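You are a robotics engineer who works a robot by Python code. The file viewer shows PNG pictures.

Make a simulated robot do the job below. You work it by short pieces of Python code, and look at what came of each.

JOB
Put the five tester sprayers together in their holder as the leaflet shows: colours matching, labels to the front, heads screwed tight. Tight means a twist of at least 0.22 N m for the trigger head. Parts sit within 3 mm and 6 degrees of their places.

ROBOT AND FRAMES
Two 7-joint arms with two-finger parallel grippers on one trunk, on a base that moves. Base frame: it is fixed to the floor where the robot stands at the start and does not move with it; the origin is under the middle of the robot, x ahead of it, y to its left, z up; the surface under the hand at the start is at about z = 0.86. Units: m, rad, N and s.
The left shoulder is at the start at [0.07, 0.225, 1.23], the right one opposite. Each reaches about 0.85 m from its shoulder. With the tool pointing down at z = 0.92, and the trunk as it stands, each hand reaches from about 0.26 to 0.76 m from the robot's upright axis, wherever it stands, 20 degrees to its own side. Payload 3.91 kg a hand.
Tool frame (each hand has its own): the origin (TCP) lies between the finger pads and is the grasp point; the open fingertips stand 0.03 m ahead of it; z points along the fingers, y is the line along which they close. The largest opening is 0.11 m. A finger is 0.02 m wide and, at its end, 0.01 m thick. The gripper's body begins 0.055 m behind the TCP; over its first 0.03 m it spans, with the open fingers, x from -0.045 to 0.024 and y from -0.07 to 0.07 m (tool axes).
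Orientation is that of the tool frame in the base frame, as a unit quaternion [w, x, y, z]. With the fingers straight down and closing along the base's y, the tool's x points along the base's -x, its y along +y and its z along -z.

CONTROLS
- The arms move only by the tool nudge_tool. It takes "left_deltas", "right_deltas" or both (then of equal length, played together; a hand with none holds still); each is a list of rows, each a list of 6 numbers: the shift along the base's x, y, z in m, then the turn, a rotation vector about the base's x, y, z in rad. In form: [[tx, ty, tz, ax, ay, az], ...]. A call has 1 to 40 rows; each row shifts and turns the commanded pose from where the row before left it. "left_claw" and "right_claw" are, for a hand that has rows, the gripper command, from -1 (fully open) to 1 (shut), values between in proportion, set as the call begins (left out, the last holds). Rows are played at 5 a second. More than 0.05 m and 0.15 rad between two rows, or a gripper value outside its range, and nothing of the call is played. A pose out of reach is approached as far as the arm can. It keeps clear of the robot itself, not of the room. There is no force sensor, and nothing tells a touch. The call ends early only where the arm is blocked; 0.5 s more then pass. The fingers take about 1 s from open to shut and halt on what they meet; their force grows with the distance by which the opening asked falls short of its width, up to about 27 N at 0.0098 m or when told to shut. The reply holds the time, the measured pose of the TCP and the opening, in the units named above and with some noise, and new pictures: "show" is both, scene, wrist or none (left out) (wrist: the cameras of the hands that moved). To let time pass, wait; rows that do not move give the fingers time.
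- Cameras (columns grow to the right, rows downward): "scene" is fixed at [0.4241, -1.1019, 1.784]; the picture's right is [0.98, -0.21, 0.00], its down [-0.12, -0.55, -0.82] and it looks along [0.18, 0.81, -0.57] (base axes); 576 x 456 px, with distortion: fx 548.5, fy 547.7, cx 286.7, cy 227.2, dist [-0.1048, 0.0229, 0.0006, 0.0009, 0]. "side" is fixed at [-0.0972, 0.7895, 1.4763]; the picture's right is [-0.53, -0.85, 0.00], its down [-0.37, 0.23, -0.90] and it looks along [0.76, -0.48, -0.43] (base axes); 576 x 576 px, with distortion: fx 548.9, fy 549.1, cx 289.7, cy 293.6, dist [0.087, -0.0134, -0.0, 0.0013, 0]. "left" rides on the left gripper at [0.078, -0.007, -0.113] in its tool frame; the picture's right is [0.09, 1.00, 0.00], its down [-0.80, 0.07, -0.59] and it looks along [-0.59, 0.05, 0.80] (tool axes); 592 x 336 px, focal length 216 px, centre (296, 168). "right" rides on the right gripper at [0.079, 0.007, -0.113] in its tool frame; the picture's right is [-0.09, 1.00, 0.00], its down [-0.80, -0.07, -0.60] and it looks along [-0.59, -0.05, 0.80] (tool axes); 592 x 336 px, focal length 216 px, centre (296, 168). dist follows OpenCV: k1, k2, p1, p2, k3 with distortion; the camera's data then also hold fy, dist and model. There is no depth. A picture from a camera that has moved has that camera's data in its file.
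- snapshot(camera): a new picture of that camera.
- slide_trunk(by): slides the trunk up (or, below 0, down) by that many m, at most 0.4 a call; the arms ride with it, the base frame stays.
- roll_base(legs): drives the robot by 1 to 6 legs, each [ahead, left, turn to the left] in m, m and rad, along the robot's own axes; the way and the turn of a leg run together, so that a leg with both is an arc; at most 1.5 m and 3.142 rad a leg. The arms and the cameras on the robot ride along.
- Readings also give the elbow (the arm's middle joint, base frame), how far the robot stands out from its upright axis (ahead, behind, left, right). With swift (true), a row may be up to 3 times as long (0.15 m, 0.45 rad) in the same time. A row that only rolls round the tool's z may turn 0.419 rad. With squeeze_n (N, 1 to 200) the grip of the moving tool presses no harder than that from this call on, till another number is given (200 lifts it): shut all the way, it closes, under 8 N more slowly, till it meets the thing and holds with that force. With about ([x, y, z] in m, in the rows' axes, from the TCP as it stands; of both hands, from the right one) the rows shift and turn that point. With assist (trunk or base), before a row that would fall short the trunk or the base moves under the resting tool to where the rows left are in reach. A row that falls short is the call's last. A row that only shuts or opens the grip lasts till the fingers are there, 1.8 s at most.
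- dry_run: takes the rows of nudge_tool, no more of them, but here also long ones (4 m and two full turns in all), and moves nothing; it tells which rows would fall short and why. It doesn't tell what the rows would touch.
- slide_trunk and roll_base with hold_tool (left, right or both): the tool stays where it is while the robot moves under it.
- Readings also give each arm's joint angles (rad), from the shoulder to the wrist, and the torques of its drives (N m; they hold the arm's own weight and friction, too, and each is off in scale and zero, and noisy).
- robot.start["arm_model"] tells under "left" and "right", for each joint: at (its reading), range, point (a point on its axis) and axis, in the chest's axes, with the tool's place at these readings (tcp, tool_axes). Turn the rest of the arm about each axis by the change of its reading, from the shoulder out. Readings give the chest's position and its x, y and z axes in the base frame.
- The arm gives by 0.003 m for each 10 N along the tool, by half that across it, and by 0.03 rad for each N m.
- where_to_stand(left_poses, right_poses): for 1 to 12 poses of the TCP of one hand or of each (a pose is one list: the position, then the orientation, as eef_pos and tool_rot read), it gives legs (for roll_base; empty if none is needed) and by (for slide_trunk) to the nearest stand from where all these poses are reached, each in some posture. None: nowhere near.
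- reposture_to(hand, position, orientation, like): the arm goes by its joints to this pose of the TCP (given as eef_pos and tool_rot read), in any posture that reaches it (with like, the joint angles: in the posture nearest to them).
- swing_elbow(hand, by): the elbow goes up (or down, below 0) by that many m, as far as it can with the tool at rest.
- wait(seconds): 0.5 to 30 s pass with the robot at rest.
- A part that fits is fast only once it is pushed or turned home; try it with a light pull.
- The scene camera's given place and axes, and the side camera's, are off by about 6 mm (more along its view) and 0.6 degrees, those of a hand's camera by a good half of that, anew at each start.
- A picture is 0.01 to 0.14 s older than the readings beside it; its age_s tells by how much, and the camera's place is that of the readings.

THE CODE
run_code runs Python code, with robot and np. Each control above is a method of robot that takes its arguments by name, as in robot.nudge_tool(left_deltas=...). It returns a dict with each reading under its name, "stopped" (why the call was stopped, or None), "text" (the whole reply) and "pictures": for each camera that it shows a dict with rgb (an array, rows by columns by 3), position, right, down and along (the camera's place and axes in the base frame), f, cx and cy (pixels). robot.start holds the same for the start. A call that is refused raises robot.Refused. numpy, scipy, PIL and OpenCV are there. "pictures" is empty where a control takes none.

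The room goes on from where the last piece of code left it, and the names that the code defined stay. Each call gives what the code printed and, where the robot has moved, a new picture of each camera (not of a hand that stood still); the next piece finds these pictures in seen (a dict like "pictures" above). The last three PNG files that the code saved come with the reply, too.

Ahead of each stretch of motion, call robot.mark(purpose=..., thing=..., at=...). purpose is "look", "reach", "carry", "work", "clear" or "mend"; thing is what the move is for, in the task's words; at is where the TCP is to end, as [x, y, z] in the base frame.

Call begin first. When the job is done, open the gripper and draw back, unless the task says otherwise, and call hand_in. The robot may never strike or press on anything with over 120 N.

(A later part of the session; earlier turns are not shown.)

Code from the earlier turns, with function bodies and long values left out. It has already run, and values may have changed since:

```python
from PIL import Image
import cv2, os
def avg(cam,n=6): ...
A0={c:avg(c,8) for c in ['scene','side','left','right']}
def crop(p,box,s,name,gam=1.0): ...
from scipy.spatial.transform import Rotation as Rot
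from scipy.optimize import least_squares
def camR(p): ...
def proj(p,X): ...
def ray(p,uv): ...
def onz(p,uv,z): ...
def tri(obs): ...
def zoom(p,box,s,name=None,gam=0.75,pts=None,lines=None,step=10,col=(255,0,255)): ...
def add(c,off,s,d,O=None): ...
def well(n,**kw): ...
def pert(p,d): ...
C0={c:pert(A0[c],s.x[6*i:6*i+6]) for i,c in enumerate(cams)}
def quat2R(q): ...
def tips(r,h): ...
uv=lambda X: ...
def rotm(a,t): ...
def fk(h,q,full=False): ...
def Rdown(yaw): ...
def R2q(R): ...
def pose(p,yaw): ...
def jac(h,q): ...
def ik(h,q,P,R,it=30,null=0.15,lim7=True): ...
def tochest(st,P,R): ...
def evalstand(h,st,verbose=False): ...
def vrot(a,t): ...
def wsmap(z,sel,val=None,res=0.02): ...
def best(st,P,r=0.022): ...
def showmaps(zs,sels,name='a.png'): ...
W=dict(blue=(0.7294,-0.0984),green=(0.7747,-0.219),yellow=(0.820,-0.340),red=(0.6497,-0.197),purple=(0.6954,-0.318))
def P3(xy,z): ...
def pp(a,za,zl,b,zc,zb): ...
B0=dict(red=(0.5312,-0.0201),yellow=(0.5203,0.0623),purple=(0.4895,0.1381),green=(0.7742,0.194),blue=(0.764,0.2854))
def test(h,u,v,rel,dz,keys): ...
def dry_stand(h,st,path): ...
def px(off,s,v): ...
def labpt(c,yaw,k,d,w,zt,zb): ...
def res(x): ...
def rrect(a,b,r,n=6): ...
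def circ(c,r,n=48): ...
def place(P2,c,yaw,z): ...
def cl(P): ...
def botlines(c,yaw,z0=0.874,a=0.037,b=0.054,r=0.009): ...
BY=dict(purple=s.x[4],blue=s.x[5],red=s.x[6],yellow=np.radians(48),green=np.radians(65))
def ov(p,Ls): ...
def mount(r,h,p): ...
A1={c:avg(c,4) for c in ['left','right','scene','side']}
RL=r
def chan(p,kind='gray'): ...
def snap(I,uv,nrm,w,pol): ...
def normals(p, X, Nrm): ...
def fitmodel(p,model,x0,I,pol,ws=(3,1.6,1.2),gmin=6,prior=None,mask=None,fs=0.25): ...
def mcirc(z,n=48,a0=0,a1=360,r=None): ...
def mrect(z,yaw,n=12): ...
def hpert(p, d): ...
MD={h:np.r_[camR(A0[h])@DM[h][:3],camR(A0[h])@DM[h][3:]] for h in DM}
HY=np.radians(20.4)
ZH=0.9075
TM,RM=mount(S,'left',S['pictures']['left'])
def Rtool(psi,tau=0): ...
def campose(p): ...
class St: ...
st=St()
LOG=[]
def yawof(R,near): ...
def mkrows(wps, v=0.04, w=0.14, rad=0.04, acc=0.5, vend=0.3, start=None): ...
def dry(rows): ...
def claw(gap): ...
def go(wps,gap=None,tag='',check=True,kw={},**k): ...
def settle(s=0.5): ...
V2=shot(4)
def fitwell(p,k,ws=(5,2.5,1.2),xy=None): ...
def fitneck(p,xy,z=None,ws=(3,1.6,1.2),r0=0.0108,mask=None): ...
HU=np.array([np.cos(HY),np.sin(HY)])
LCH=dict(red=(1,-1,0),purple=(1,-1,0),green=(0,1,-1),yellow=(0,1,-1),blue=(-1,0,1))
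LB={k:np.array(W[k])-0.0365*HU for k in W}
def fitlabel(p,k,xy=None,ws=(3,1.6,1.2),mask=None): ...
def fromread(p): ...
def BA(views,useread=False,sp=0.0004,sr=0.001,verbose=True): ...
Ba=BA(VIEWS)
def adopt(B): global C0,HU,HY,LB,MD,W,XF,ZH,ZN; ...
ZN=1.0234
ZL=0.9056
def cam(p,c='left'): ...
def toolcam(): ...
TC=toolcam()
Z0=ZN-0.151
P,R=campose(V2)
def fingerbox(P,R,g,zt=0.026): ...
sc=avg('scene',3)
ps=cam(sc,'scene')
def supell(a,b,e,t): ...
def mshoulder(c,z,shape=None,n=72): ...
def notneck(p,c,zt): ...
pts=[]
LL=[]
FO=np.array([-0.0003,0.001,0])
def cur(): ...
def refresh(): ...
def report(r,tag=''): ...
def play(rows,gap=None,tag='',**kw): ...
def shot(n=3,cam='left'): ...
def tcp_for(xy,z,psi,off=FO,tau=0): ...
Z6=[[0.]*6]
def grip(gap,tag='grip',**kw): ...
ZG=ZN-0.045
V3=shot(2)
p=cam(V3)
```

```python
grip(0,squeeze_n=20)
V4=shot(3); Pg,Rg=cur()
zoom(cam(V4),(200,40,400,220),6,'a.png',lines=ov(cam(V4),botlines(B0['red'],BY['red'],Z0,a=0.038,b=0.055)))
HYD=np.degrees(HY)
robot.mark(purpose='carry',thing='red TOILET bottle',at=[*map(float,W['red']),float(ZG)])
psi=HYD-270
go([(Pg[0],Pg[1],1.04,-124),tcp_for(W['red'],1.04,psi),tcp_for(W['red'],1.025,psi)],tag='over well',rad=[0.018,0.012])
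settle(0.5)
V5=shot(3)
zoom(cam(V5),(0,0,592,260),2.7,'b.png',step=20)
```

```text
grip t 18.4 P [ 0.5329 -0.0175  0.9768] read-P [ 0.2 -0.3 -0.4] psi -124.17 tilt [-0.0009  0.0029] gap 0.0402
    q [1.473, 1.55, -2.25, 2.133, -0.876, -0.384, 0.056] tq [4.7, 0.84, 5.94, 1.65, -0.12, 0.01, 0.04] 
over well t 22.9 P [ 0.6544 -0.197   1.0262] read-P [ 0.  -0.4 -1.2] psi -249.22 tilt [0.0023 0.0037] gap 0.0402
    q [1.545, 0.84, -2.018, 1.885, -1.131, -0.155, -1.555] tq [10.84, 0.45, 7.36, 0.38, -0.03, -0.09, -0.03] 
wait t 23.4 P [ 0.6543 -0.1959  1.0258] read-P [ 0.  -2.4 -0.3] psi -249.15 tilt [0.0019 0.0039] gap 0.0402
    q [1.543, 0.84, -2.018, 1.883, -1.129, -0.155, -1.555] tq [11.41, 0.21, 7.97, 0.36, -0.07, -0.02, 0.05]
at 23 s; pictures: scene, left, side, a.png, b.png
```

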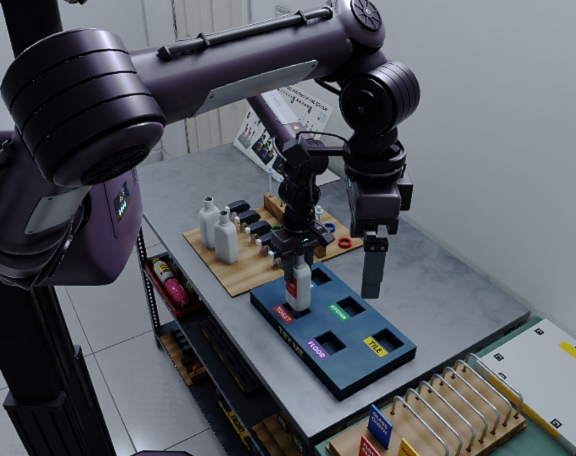

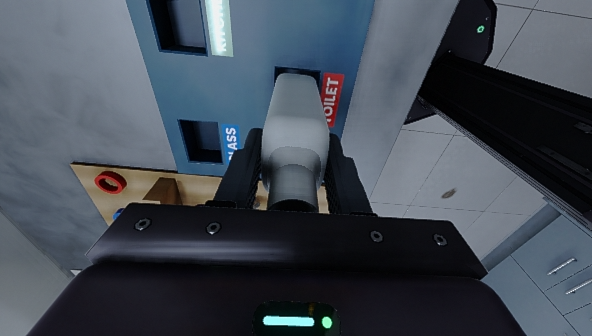

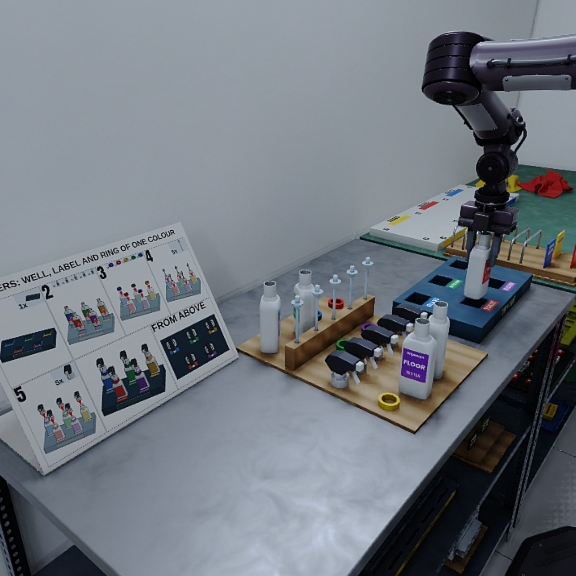

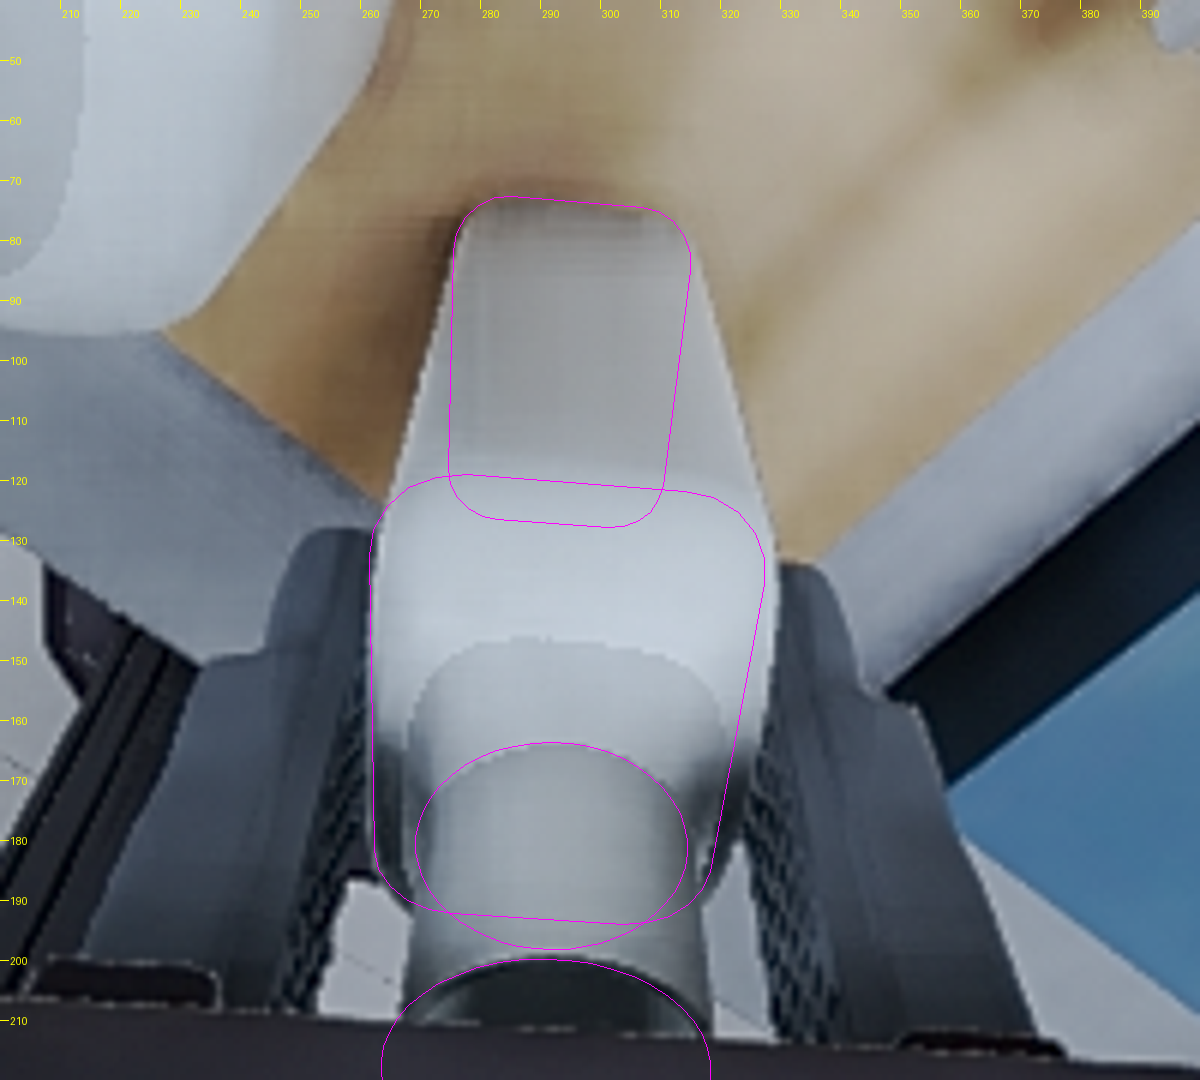

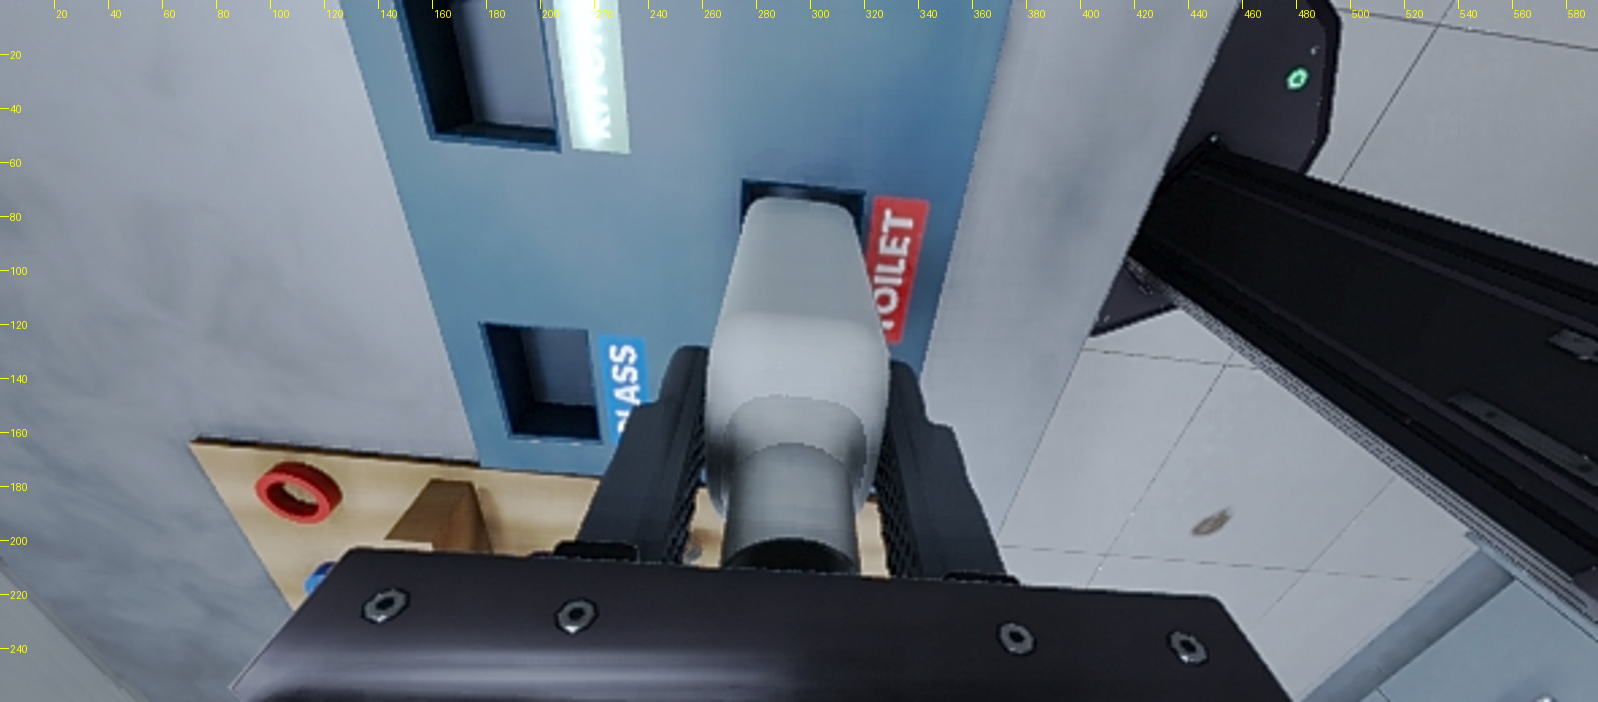

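```python
p=cam(V5); P,R=cur()
def wellrect(k,a=0.0455,b=0.0615,z=None,xy=None): 
    c=W[k] if xy is None else xy
    return cl(place(np.array([[1,1],[-1,1],[-1,-1],[1,-1]])*[a/2,b/2],c,HY,ZH if z is None else z))
def labrect(k): return cl(place(np.array([[1,1],[-1,1],[-1,-1],[1,-1]])*[0.0105,0.0295],LB[k],HY,ZL))
# bottle in the tool frame, from the grip
Lb=botlines(B0['red'],BY['red'],Z0,a=0.0405,b=0.055); Lt=[(L-Pg)@Rg for L in Lb]
LL=[wellrect(k) for k in W]+[labrect(k) for k in W]+[L@R.T+P for L in Lt]
zoom(p,(255,55,360,160),13,'a.png',lines=ov(p,LL),gam=0.6)
zoom(p,(140,0,260,175),8,'b.png',lines=ov(p,LL),gam=0.6)
```

```text
at 23 s; pictures: a.png, b.png
```

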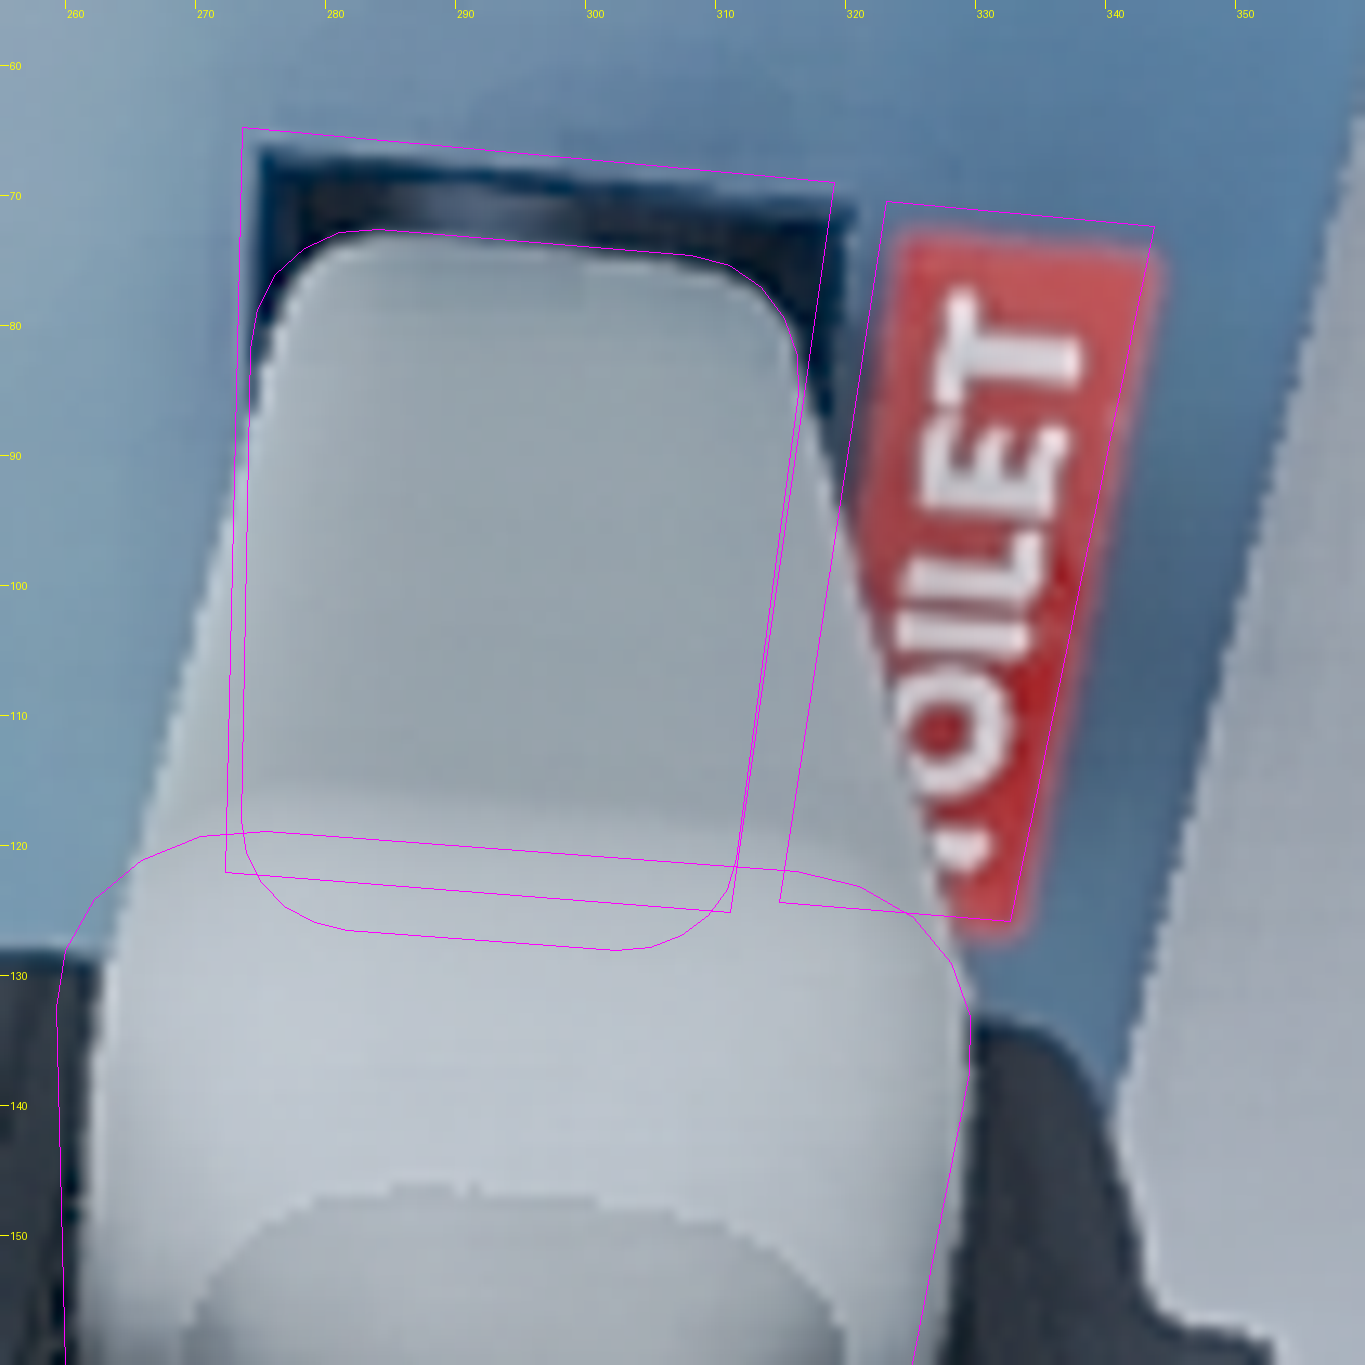

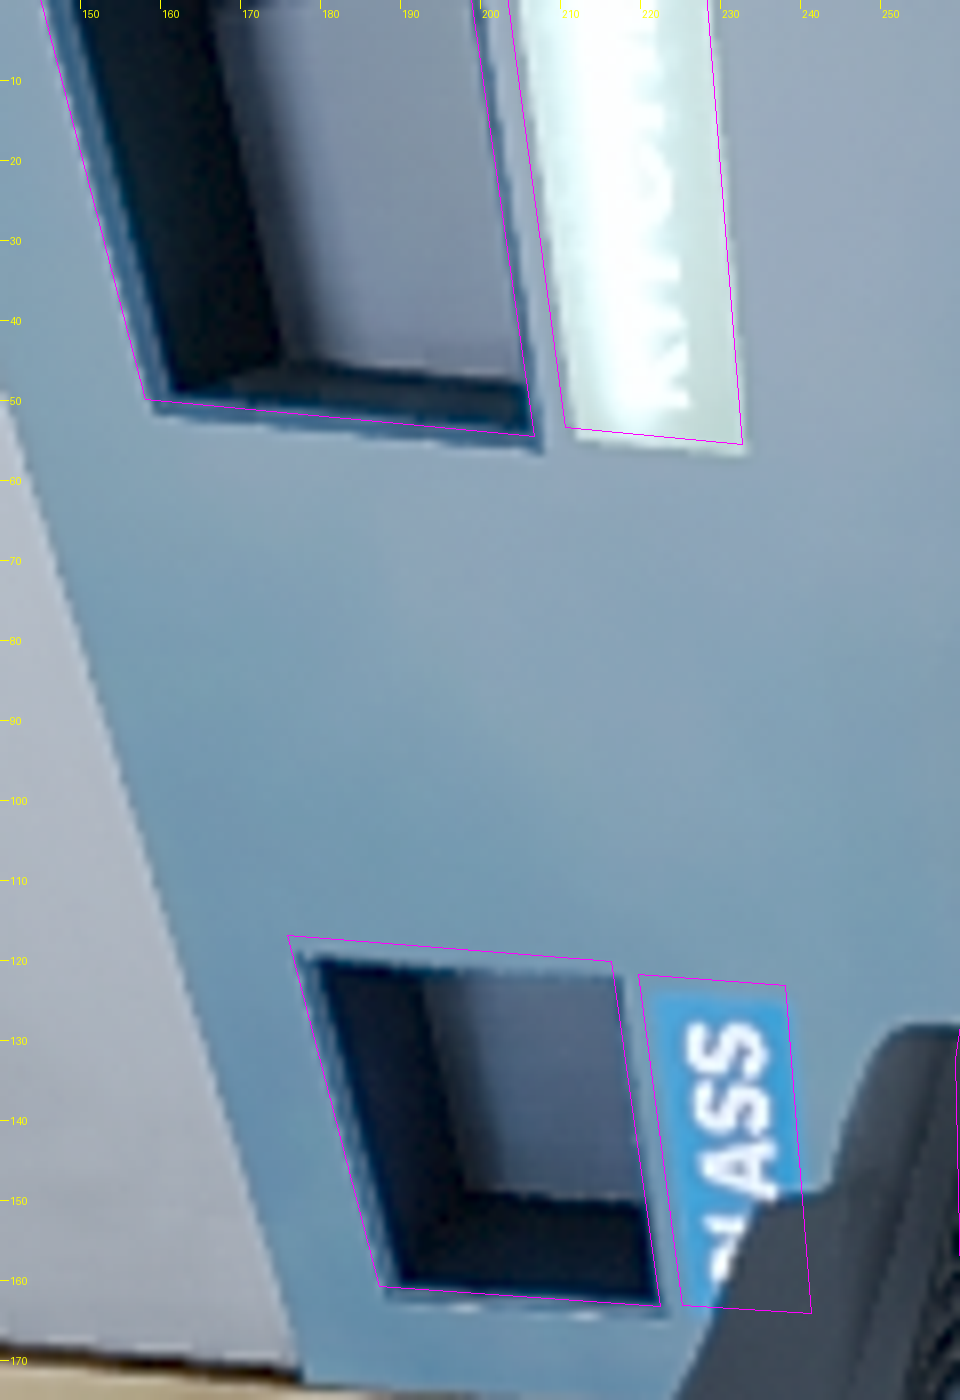

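```python
def hullmask(polys,grow=2.0):
    M=np.zeros((336*2,592*2),np.uint8)
    for uv in polys: cv2.fillConvexPoly(M,cv2.convexHull(np.clip(np.round(np.asarray(uv)*2),-5000,5000).astype(np.int32)),1)
    M=cv2.dilate(M,np.ones((int(grow*4)+1,)*2,np.uint8))
    return lambda uv:M[np.clip((uv[:,1]*2).astype(int),0,671),np.clip((uv[:,0]*2).astype(int),0,1183)]==0
def handpolys(g):
    Ps=[np.array([(0,336),(85,250),(128,202),(450,220),(592,336)])]
    for sy in(-1,1):
        Ps.append(proj(TC,np.array([FO+[x,sy*(g/2+t),z] for x in(-.011,.011) for t,z in((0,0.0245),(0.011,0.0245),(0,-0.05),(0.018,-0.05),(0.017,0.003))])))
    return Ps
def frontproj(p,X):
    c=(X-p['position'])@camR(p)[2]; return proj(p,X[c>0.01]) if (c>0.01).sum()>2 else np.zeros((3,2))-100
def edgeset(p,items,d0,mask,w):
    q=hpert(p,d0); out=[]
    for X,Nn,I,pol,gmin,wt in items:
        fr=(X-q['position'])@camR(q)[2]>0.02
        uv,n=normals(q,X,Nn); d,g=snap(I,uv,n,w,pol); ok=(g>gmin)&mask(uv)&fr
        out.append((X[ok],(uv+n*d[:,None])[ok],n[ok],np.full(ok.sum(),wt)))
    return [np.concatenate(z) for z in zip(*out)]
def locate(p,items,mask,ws=(4,2,1.3),sp=0.001,sr=0.002):
    d=np.zeros(6)
    for w in ws:
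        X,tg,n,wt=edgeset(p,items,d,mask,w)
        f=lambda d:np.r_[((proj(hpert(p,d),X)-tg)*n).sum(1)*wt,0.5*d/np.r_[[sp]*3,[sr]*3]]
        s=least_squares(f,d,loss='cauchy',f_scale=max(0.35,w/4),x_scale=1e-3); d=s.x
    e=s.fun[:-6]/wt; inl=np.abs(e)<0.7; q=hpert(p,d)
    return q,dict(n=int(inl.sum()),of=len(e),rms=round(float(np.sqrt((e[inl]**2).mean())),2),d=d*1000),tg[inl]
LABS=(0.0205,0.0585); WELLS=(0.0455,0.0612)
for k in W: LB[k]=XF['lab_'+k][:2] if k!='blue' else XF['lab_green'][:2]*2-XF['lab_yellow'][:2]
for k in W: W[k]=LB[k]+0.0370*HU
def holderitems(p,empty=()):
    it=[(*mrect(ZL,HY,16)([*LB[k],*LABS]),chan(p,LCH[k]),-1,3,1.0) for k in W]
    it+=[(*mrect(ZH,HY,12)([*W[k],*WELLS]),chan(p,'b'),1,4,0.4) for k in empty]
    return it
def toolfrom(q):  # tool pose from a corrected camera
    R=camR(q).T@camR(TC); return q['position']-R@TC['position'],R
def botpts(c,yaw,z0,a=0.041,b=0.056):
    t=np.linspace(0,2*np.pi,80,endpoint=False); return np.vstack([place(supell(a,b,4.5,t),c,yaw,z0+h) for h in(0.002,0.105)]+[place(supell(0.03,0.041,3.2,t),c,yaw,z0+0.125),circ([c[0],c[1],z0+0.151],0.0125)])
def fitheld(V,zg,show=None):
    # held bottle in the tool frame: foot at z=zg; x = [x foot, y foot, x top, y top, a, b]
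    tc=dict(TC); tc['rgb']=V['rgb']; I=chan(V); t=np.linspace(0,2*np.pi,240,endpoint=False)
    def sect(x,h,a,b,e=4.5):
        f=h/0.151; c=np.array([x[0],x[1]])*(1-f)+f*np.array([x[2],x[3]]); return place(supell(b,a,e,t),c,0,zg-h)
    x=np.array([FO[0],FO[1],FO[0],FO[1],0.0405,0.055]); x0=x.copy()
    for w in (4,2,1.3):
        A_=sect(x,0.002,x[4],x[5]); B_=sect(x,0.1,x[4],x[5]); ua=proj(TC,A_); ub=proj(TC,B_)
        h=cv2.convexHull(np.vstack([ua,ub]).astype(np.float32),returnPoints=False).ravel(); ia=np.sort(h[h<240]); ib=h[h>=240]-240
        sa=np.sin(t[ia]); iL=ia[np.argmin(sa)]; iR=ia[np.argmax(sa)]
        def pts(x):
            A_=sect(x,0.002,x[4],x[5]); B_=sect(x,0.1,x[4],x[5]); s=np.linspace(0.05,0.8,20)[:,None]
            tn=np.radians(np.linspace(-40,40,20)); rim=np.c_[x[2]+0.0111*np.cos(tn),x[3]+0.0111*np.sin(tn),np.full(20,zg-0.151)]
            return [A_[ia[::2]],A_[iL]*(1-s)+B_[iL]*s,A_[iR]*(1-s)+B_[iR]*s,rim]
        Ps=pts(x); UV=[proj(TC,P_) for P_ in Ps]; cen=proj(TC,[x[0],x[1],zg-0.05]); Ns=[]
        ta=np.roll(ua,-1,0)-np.roll(ua,1,0)
        for j,uv in enumerate(UV):
            tg=ta[ia[::2]] if j==0 else np.gradient(uv,axis=0); n=np.c_[tg[:,1],-tg[:,0]]; n/=np.linalg.norm(n,axis=1)[:,None]
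            n*=np.sign(((uv-(cen if j<3 else proj(TC,[x[2],x[3],zg-0.151])))*n).sum(1))[:,None]; Ns.append(n)
        sn=[snap(np.asarray(V['rgbf']),UV[j],Ns[j],w,0) if j<3 else snap(I,UV[j],Ns[j],w,1) for j in range(4)]
        uv=np.vstack(UV); n=np.vstack(Ns); d=np.concatenate([a for a,b in sn]); ok=np.concatenate([b for a,b in sn])>8; tg=uv+n*d[:,None]
        s=least_squares(lambda x:np.r_[((proj(TC,np.vstack(pts(x)))-tg)*n).sum(1)[ok],(x-x0)/[.003,.003,.003,.003,.001,1e-5]*0.3],x,loss='cauchy',f_scale=max(.3,w/5),x_scale=1e-3); x=s.x
    if show: zoom(tc,(245,55,345,220),8,show,pts=tg[ok],lines=[proj(TC,P_) for P_ in pts(x)[1:]])
    return x,round(float(np.sqrt(np.mean(s.fun[:-6]**2))),2)
ZGT=0.9765-Z0
xh,rms=fitheld(V5,ZGT,'a.png'); print('held',xh,rms)
msk=hullmask(handpolys(0.0402)+[proj(TC,botpts([0,0.001],np.pi/2,0)*[1,1,-1]+[0,0,ZGT])])
q,info,pts=locate(cam(V5),holderitems(V5,W),msk); print(info)
Pt,Rt=toolfrom(q); print(Pt,P,Rot.from_matrix(Rt@Rtool(st.psi).T).as_rotvec())
foot=Pt+Rt@[xh[0],xh[1],ZGT]; top=Pt+Rt@[xh[2],xh[3],ZGT-0.151]
print('foot',foot,'top',top,'well',W['red'],'err',(foot[:2]-W['red'])*1000)
zoom(q,(140,0,360,175),7,'b.png',pts=pts,lines=ov(q,[wellrect(k) for k in W]),gam=0.6)
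```

```text
held [0.0005 0.0015 0.0025 0.0011 0.0409 0.055 ] 0.3
{'n': 189, 'of': 195, 'rms': 0.23, 'd': array([-1.0065, -1.9449,  0.0031, -0.0095, -0.4564,  1.4329])}
[ 0.6559 -0.1968  1.0246] [ 0.6543 -0.1959  1.0258] [ 0.0017  0.0044 -0.0014]
foot [ 0.6542 -0.1976  0.9205] top [ 0.656  -0.1996  1.0715] well [ 0.6529 -0.1959] err [ 1.3368 -1.7186]
at 23 s; pictures: a.png, b.png
```

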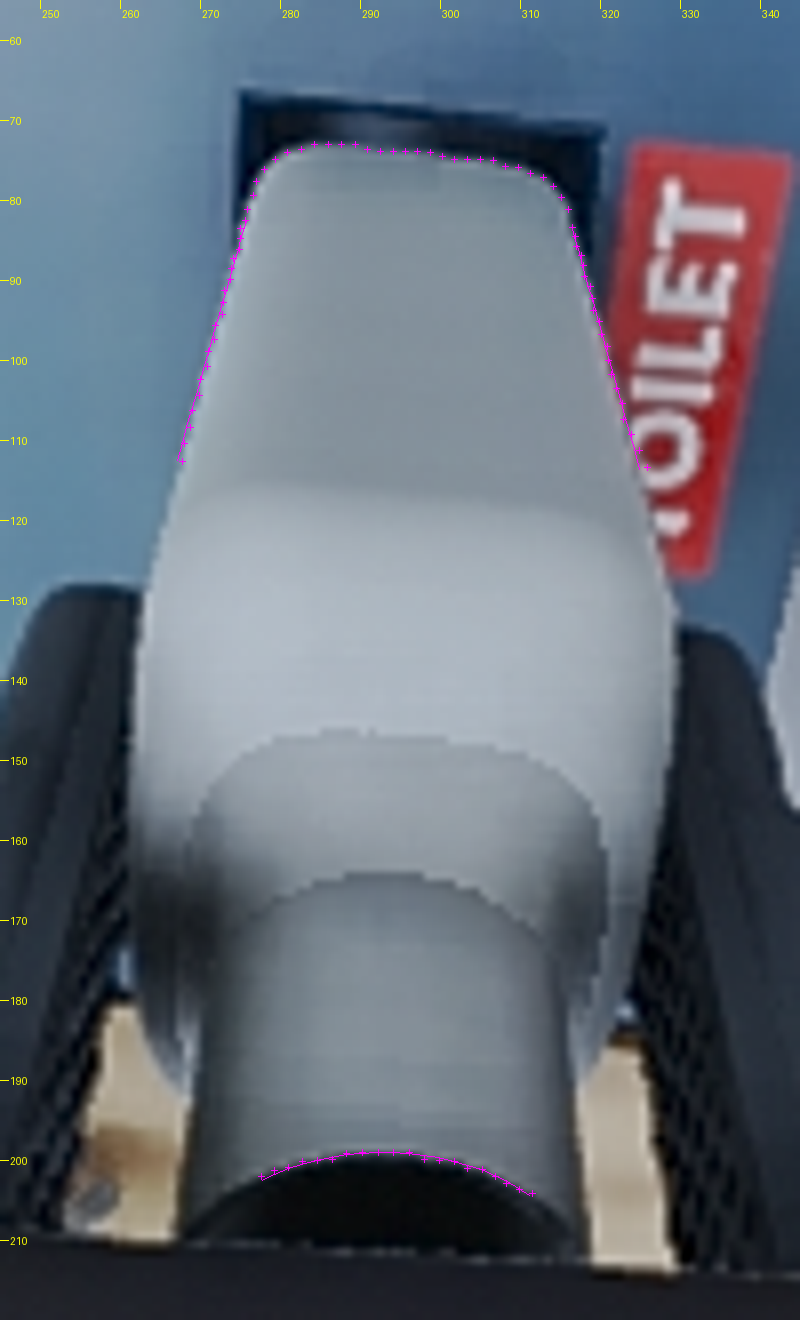

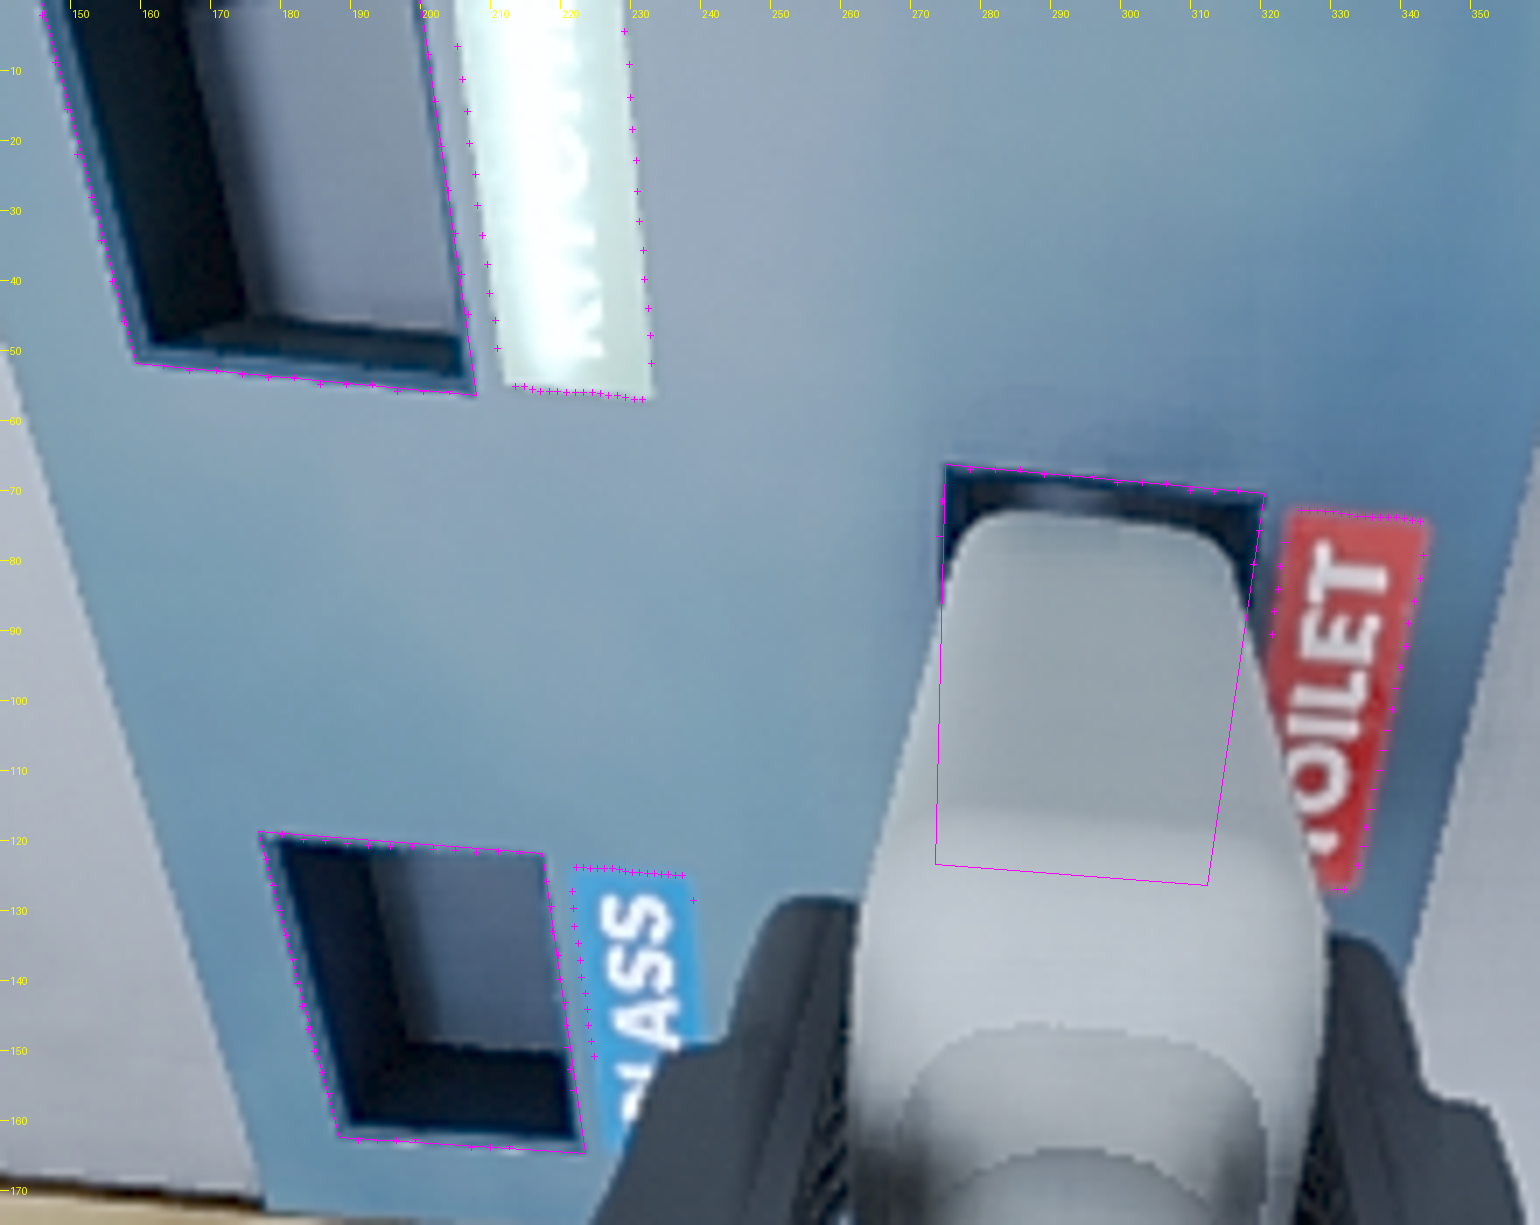

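```python
HV=np.array([-HU[1],HU[0]])
for k,uv_,sv in (('blue',(140+405/7,1043/7),1),('green',(140+243/7,316/7),1)):
    c=W[k]+0.021*HU+sv*0.0287*HV; d=ray(q,uv_); t=((c-q['position'][:2])@d[:2])/(d[:2]@d[:2]); print(k,q['position']+t*d,c)
def rel(steps,v=0.02,rad=0.004,tag='',dpsi=0,gap=None,kw={},vend=0.3,tilt=None,acc=0.5):
    # steps: shifts from the present commanded pose, played as one smooth path
    rows,Q=mkrows([(*s[:3],(s[3] if len(s)>3 else dpsi)) for s in steps],v=v,rad=rad,start=(0,0,0,0,0),vend=vend,acc=acc)
    if tilt is not None:
        n=max(1,len(rows)//3)
        for r_ in rows[:n]: r_[3]+=float(tilt[0])/n; r_[4]+=float(tilt[1])/n
    st.psi+=Q[-1,3]
    return play(rows,gap,tag,**kw)
e=W['red']-foot[:2]; print(e)
rel([(e[0],e[1],-0.008),(e[0],e[1],-0.044)],v=0.007,tag='insert')
V6=shot(3)
xh2,rms=fitheld(V6,ZGT,'a.png'); print('held',xh2,rms)
q,info,pts=locate(cam(V6),holderitems(V6,[k for k in W if k!='red']),msk); print(info)
Pt,Rt=toolfrom(q); print(Pt,Rot.from_matrix(Rt@Rtool(st.psi).T).as_rotvec(),'foot',Pt+Rt@[xh[0],xh[1],ZGT])
```

```text
blue [ 0.7426 -0.0621  0.8744] [ 0.7426 -0.0621]
green [ 0.7882 -0.1836  0.8751] [ 0.7882 -0.1836]
[-0.0013  0.0017]
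insert t 26.3 P [ 0.6537 -0.1939  0.9825] read-P [-0.5 -0.6 -0.2] psi -249.32 tilt [-0.0002  0.0032] gap 0.0402
    q [1.452, 0.81, -2.047, 1.803, -1.033, -0.201, -1.613] tq [10.76, 0.59, 6.91, 0.42, -0.07, 0.06, 0.04] 
held [-0.0012  0.0017  0.0025  0.001   0.0417  0.055 ] 0.38
{'n': 166, 'of': 171, 'rms': 0.29, 'd': array([-0.2619, -0.4101,  0.0912,  0.4235,  0.8791, -0.7175])}
[ 0.6539 -0.1941  0.9821] [-0.0007  0.0033  0.0011] foot [ 0.6524 -0.1952  0.878 ]
at 26 s; pictures: scene, left, side, a.png
```

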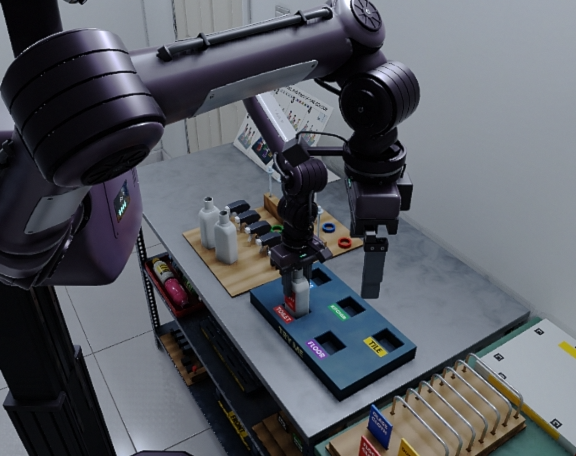

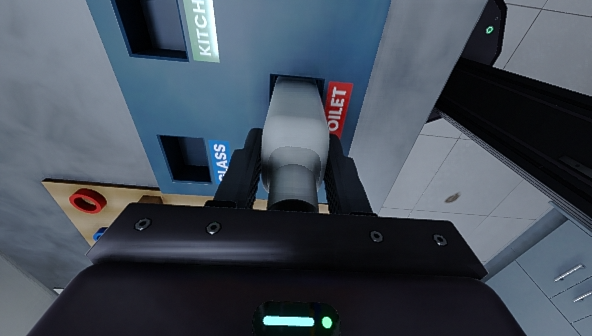

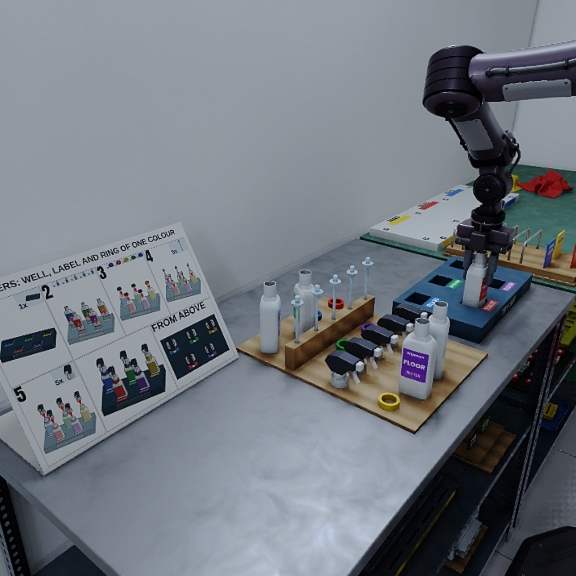

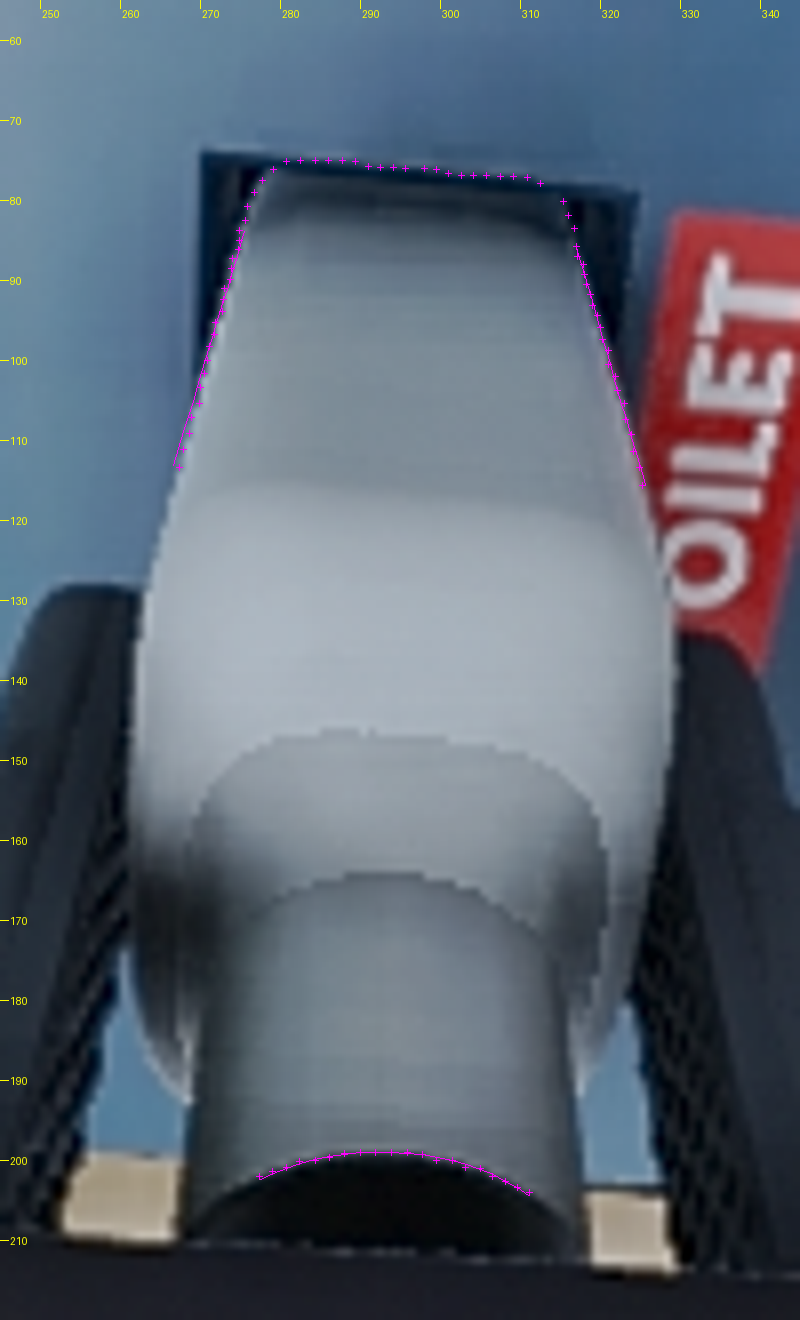

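```python
robot.mark(purpose='work',thing='red TOILET bottle',at=[0.6538,-0.1945,0.977])
rel([(0,-0.0005,-0.006)],v=0.003,tag='press')
V7=shot(2)
xh2,rms=fitheld(V7,ZGT); print('held',xh2,rms)
q,info,pts=locate(cam(V7),holderitems(V7,[k for k in W if k!='red']),msk); print(info)
Pt,Rt=toolfrom(q); print(Pt,Rot.from_matrix(Rt@Rtool(st.psi).T).as_rotvec(),'foot',Pt+Rt@[xh[0],xh[1],ZGT])
# joint torques per newton of upward force
def fz_sens(qj):
    P_,Rt_,J,_=jac('left',qj); return J
print(-fz_sens(st.r['left_joint angles'])[2])
```

```text
press t 27.4 P [ 0.653  -0.1941  0.978 ] read-P [-0.1 -1.5 -0.4] psi -249.67 tilt [0.0008 0.0048] gap 0.0402
    q [1.442, 0.796, -2.051, 1.784, -1.028, -0.201, -1.623] tq [10.19, 0.36, 7.11, 0.19, 0.46, -0.16, -0.02] 
held [-0.0032  0.0019  0.0025  0.0009  0.0427  0.055 ] 0.42
{'n': 160, 'of': 171, 'rms': 0.31, 'd': array([-0.6611, -1.3126,  0.1052, -0.0959,  0.002 , -0.4006])}
[ 0.654  -0.1947  0.9772] [0.001  0.0047 0.0003] foot [ 0.6523 -0.1955  0.8731]
[-0.3408  0.0013 -0.2512 -0.0541  0.0001  0.0001  0.    ]
at 27 s; pictures: scene, left, side
```

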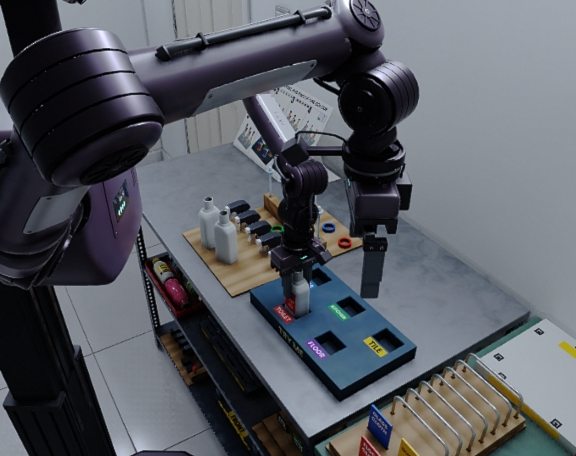

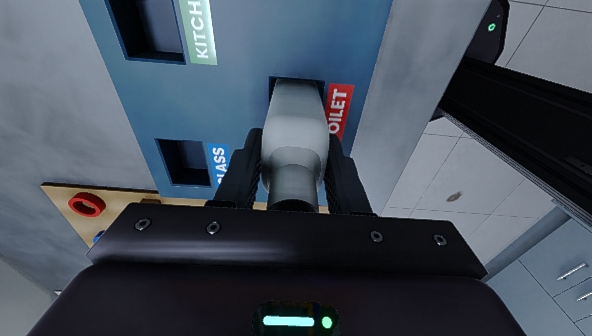

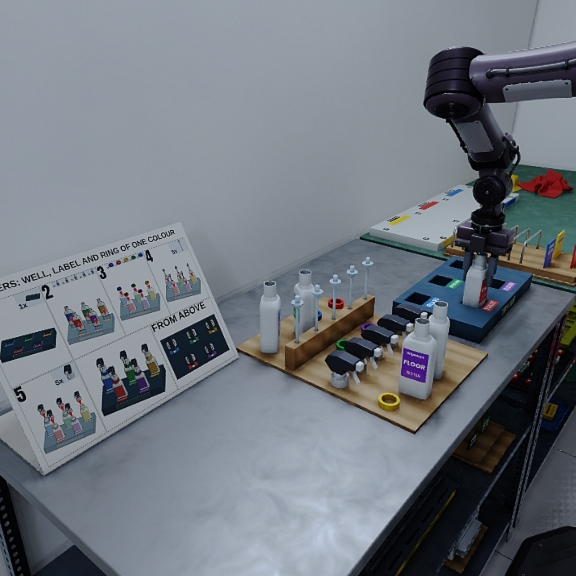

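```python
def where(empty=(),held=None,n=2,items=None):
    V=shot(n); m=hullmask(handpolys(st.r['left_finger_gap'])+([] if held is None else held))
    q,info,pts=locate(cam(V),holderitems(V,empty) if items is None else items(V),m); Pt,Rt=toolfrom(q)
    print('   located',Pt,np.round(Rot.from_matrix(Rt@Rtool(st.psi,st.tau).T).as_rotvec(),4),info); return V,q,Pt,Rt,pts
HB=[proj(TC,botpts([0,0.001],np.pi/2,0)*[1,1,-1]+[0,0,ZGT])]
EMP=[k for k in W if k!='red']
rel([(0,0,-0.003)],v=0.003,tag='press more')
V,q,Pt,Rt,_=where(EMP,HB); print(fitheld(V,ZGT))
rel([(0,0,0.0065)],v=0.003,tag='light pull')
V,q,Pt,Rt,_=where(EMP,HB); print(fitheld(V,ZGT))
```

```text
press more t 28.2 P [ 0.653  -0.1941  0.9778] read-P [-0.1 -1.5 -0.3] psi -249.71 tilt [-0.0008  0.0032] gap 0.0402
    q [1.44, 0.796, -2.049, 1.782, -1.025, -0.202, -1.627] tq [7.94, 0.04, 5.51, -0.19, 0.46, 0.01, 0.08] 
   located [ 0.654  -0.1946  0.977 ] [-0.0011  0.0031  0.0004] {'n': 166, 'of': 171, 'rms': 0.32, 'd': array([-0.7535, -1.1527,  0.1641,  0.2587,  0.2232, -0.2735])}
(array([-0.0033,  0.0019,  0.0025,  0.0009,  0.0428,  0.055 ]), 0.42)
light pull t 29.3 P [ 0.6528 -0.1933  0.98  ] read-P [-0.4 -2.1 -1. ] psi -249.70 tilt [-0.0014  0.0057] gap 0.0402
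    q [1.447, 0.806, -2.047, 1.794, -1.031, -0.201, -1.623] tq [11.47, 1.06, 7.66, 0.9, -0.11, -0.11, 0.08] 
   located [ 0.6545 -0.1943  0.9799] [-0.0019  0.0053  0.0006] {'n': 167, 'of': 171, 'rms': 0.3, 'd': array([-1.1458, -1.3326, -0.8885,  0.6028,  0.2499, -0.5555])}
(array([-0.0024,  0.0018,  0.0026,  0.001 ,  0.0423,  0.055 ]), 0.39)
at 29 s; pictures: scene, side
```

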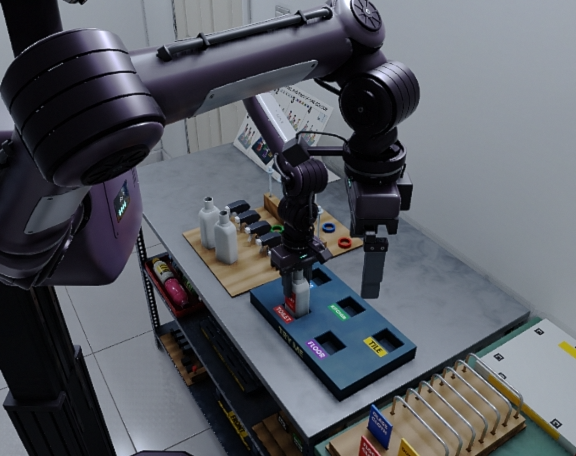

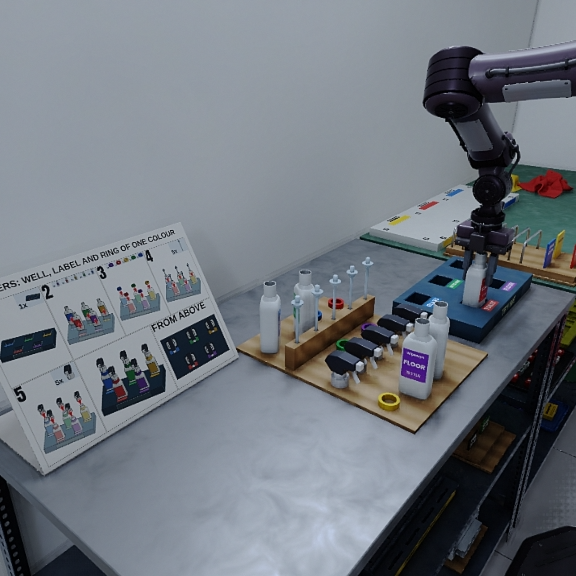

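```python
q5=locate(cam(V5),holderitems(V5,W),msk)[0]
m0=hullmask(handpolys(0.11))
q1=locate(cam(A1['left']),holderitems(A1['left'],W),m0)[0]; q2=locate(cam(V2),holderitems(V2,W),hullmask(handpolys(0.06)))[0]
print(tri([(q5,np.array((140+405/7,1043/7))),(q1,np.array((150+1378/7,185/7)))]))
print(tri([(q5,np.array((140+243/7,316/7))),(q1,np.array((150+905/7,452/7)))]))
ims=[]
for q_,box in ((q,(150,130,230,200)),(q2,(440,5,520,85)),(q1,(290,0,370,60))):
    ims.append(zoom(q_,box,7,None,gam=0.5,lines=ov(q_,[wellrect('blue',0.042,0.0578,z=0.873),wellrect('blue',0.042,0.0578,z=ZH-0.002)])))
def hcat(ims,name):
    im=Image.new('RGB',(sum(i.width for i in ims),max(i.height for i in ims))); x=0
    for i in ims: im.paste(i,(x,0)); x+=i.width
    im.save(name)
hcat(ims,'a.png')
```

```text
(array([ 0.7403, -0.0647,  0.8781]), [array([1.1, 0.5]), array([-0.2,  1.1])])
(array([ 0.7804, -0.1904,  0.8958]), [array([-0.2, -0.2]), array([ 0. , -0.1])])
at 29 s; pictures: a.png
```

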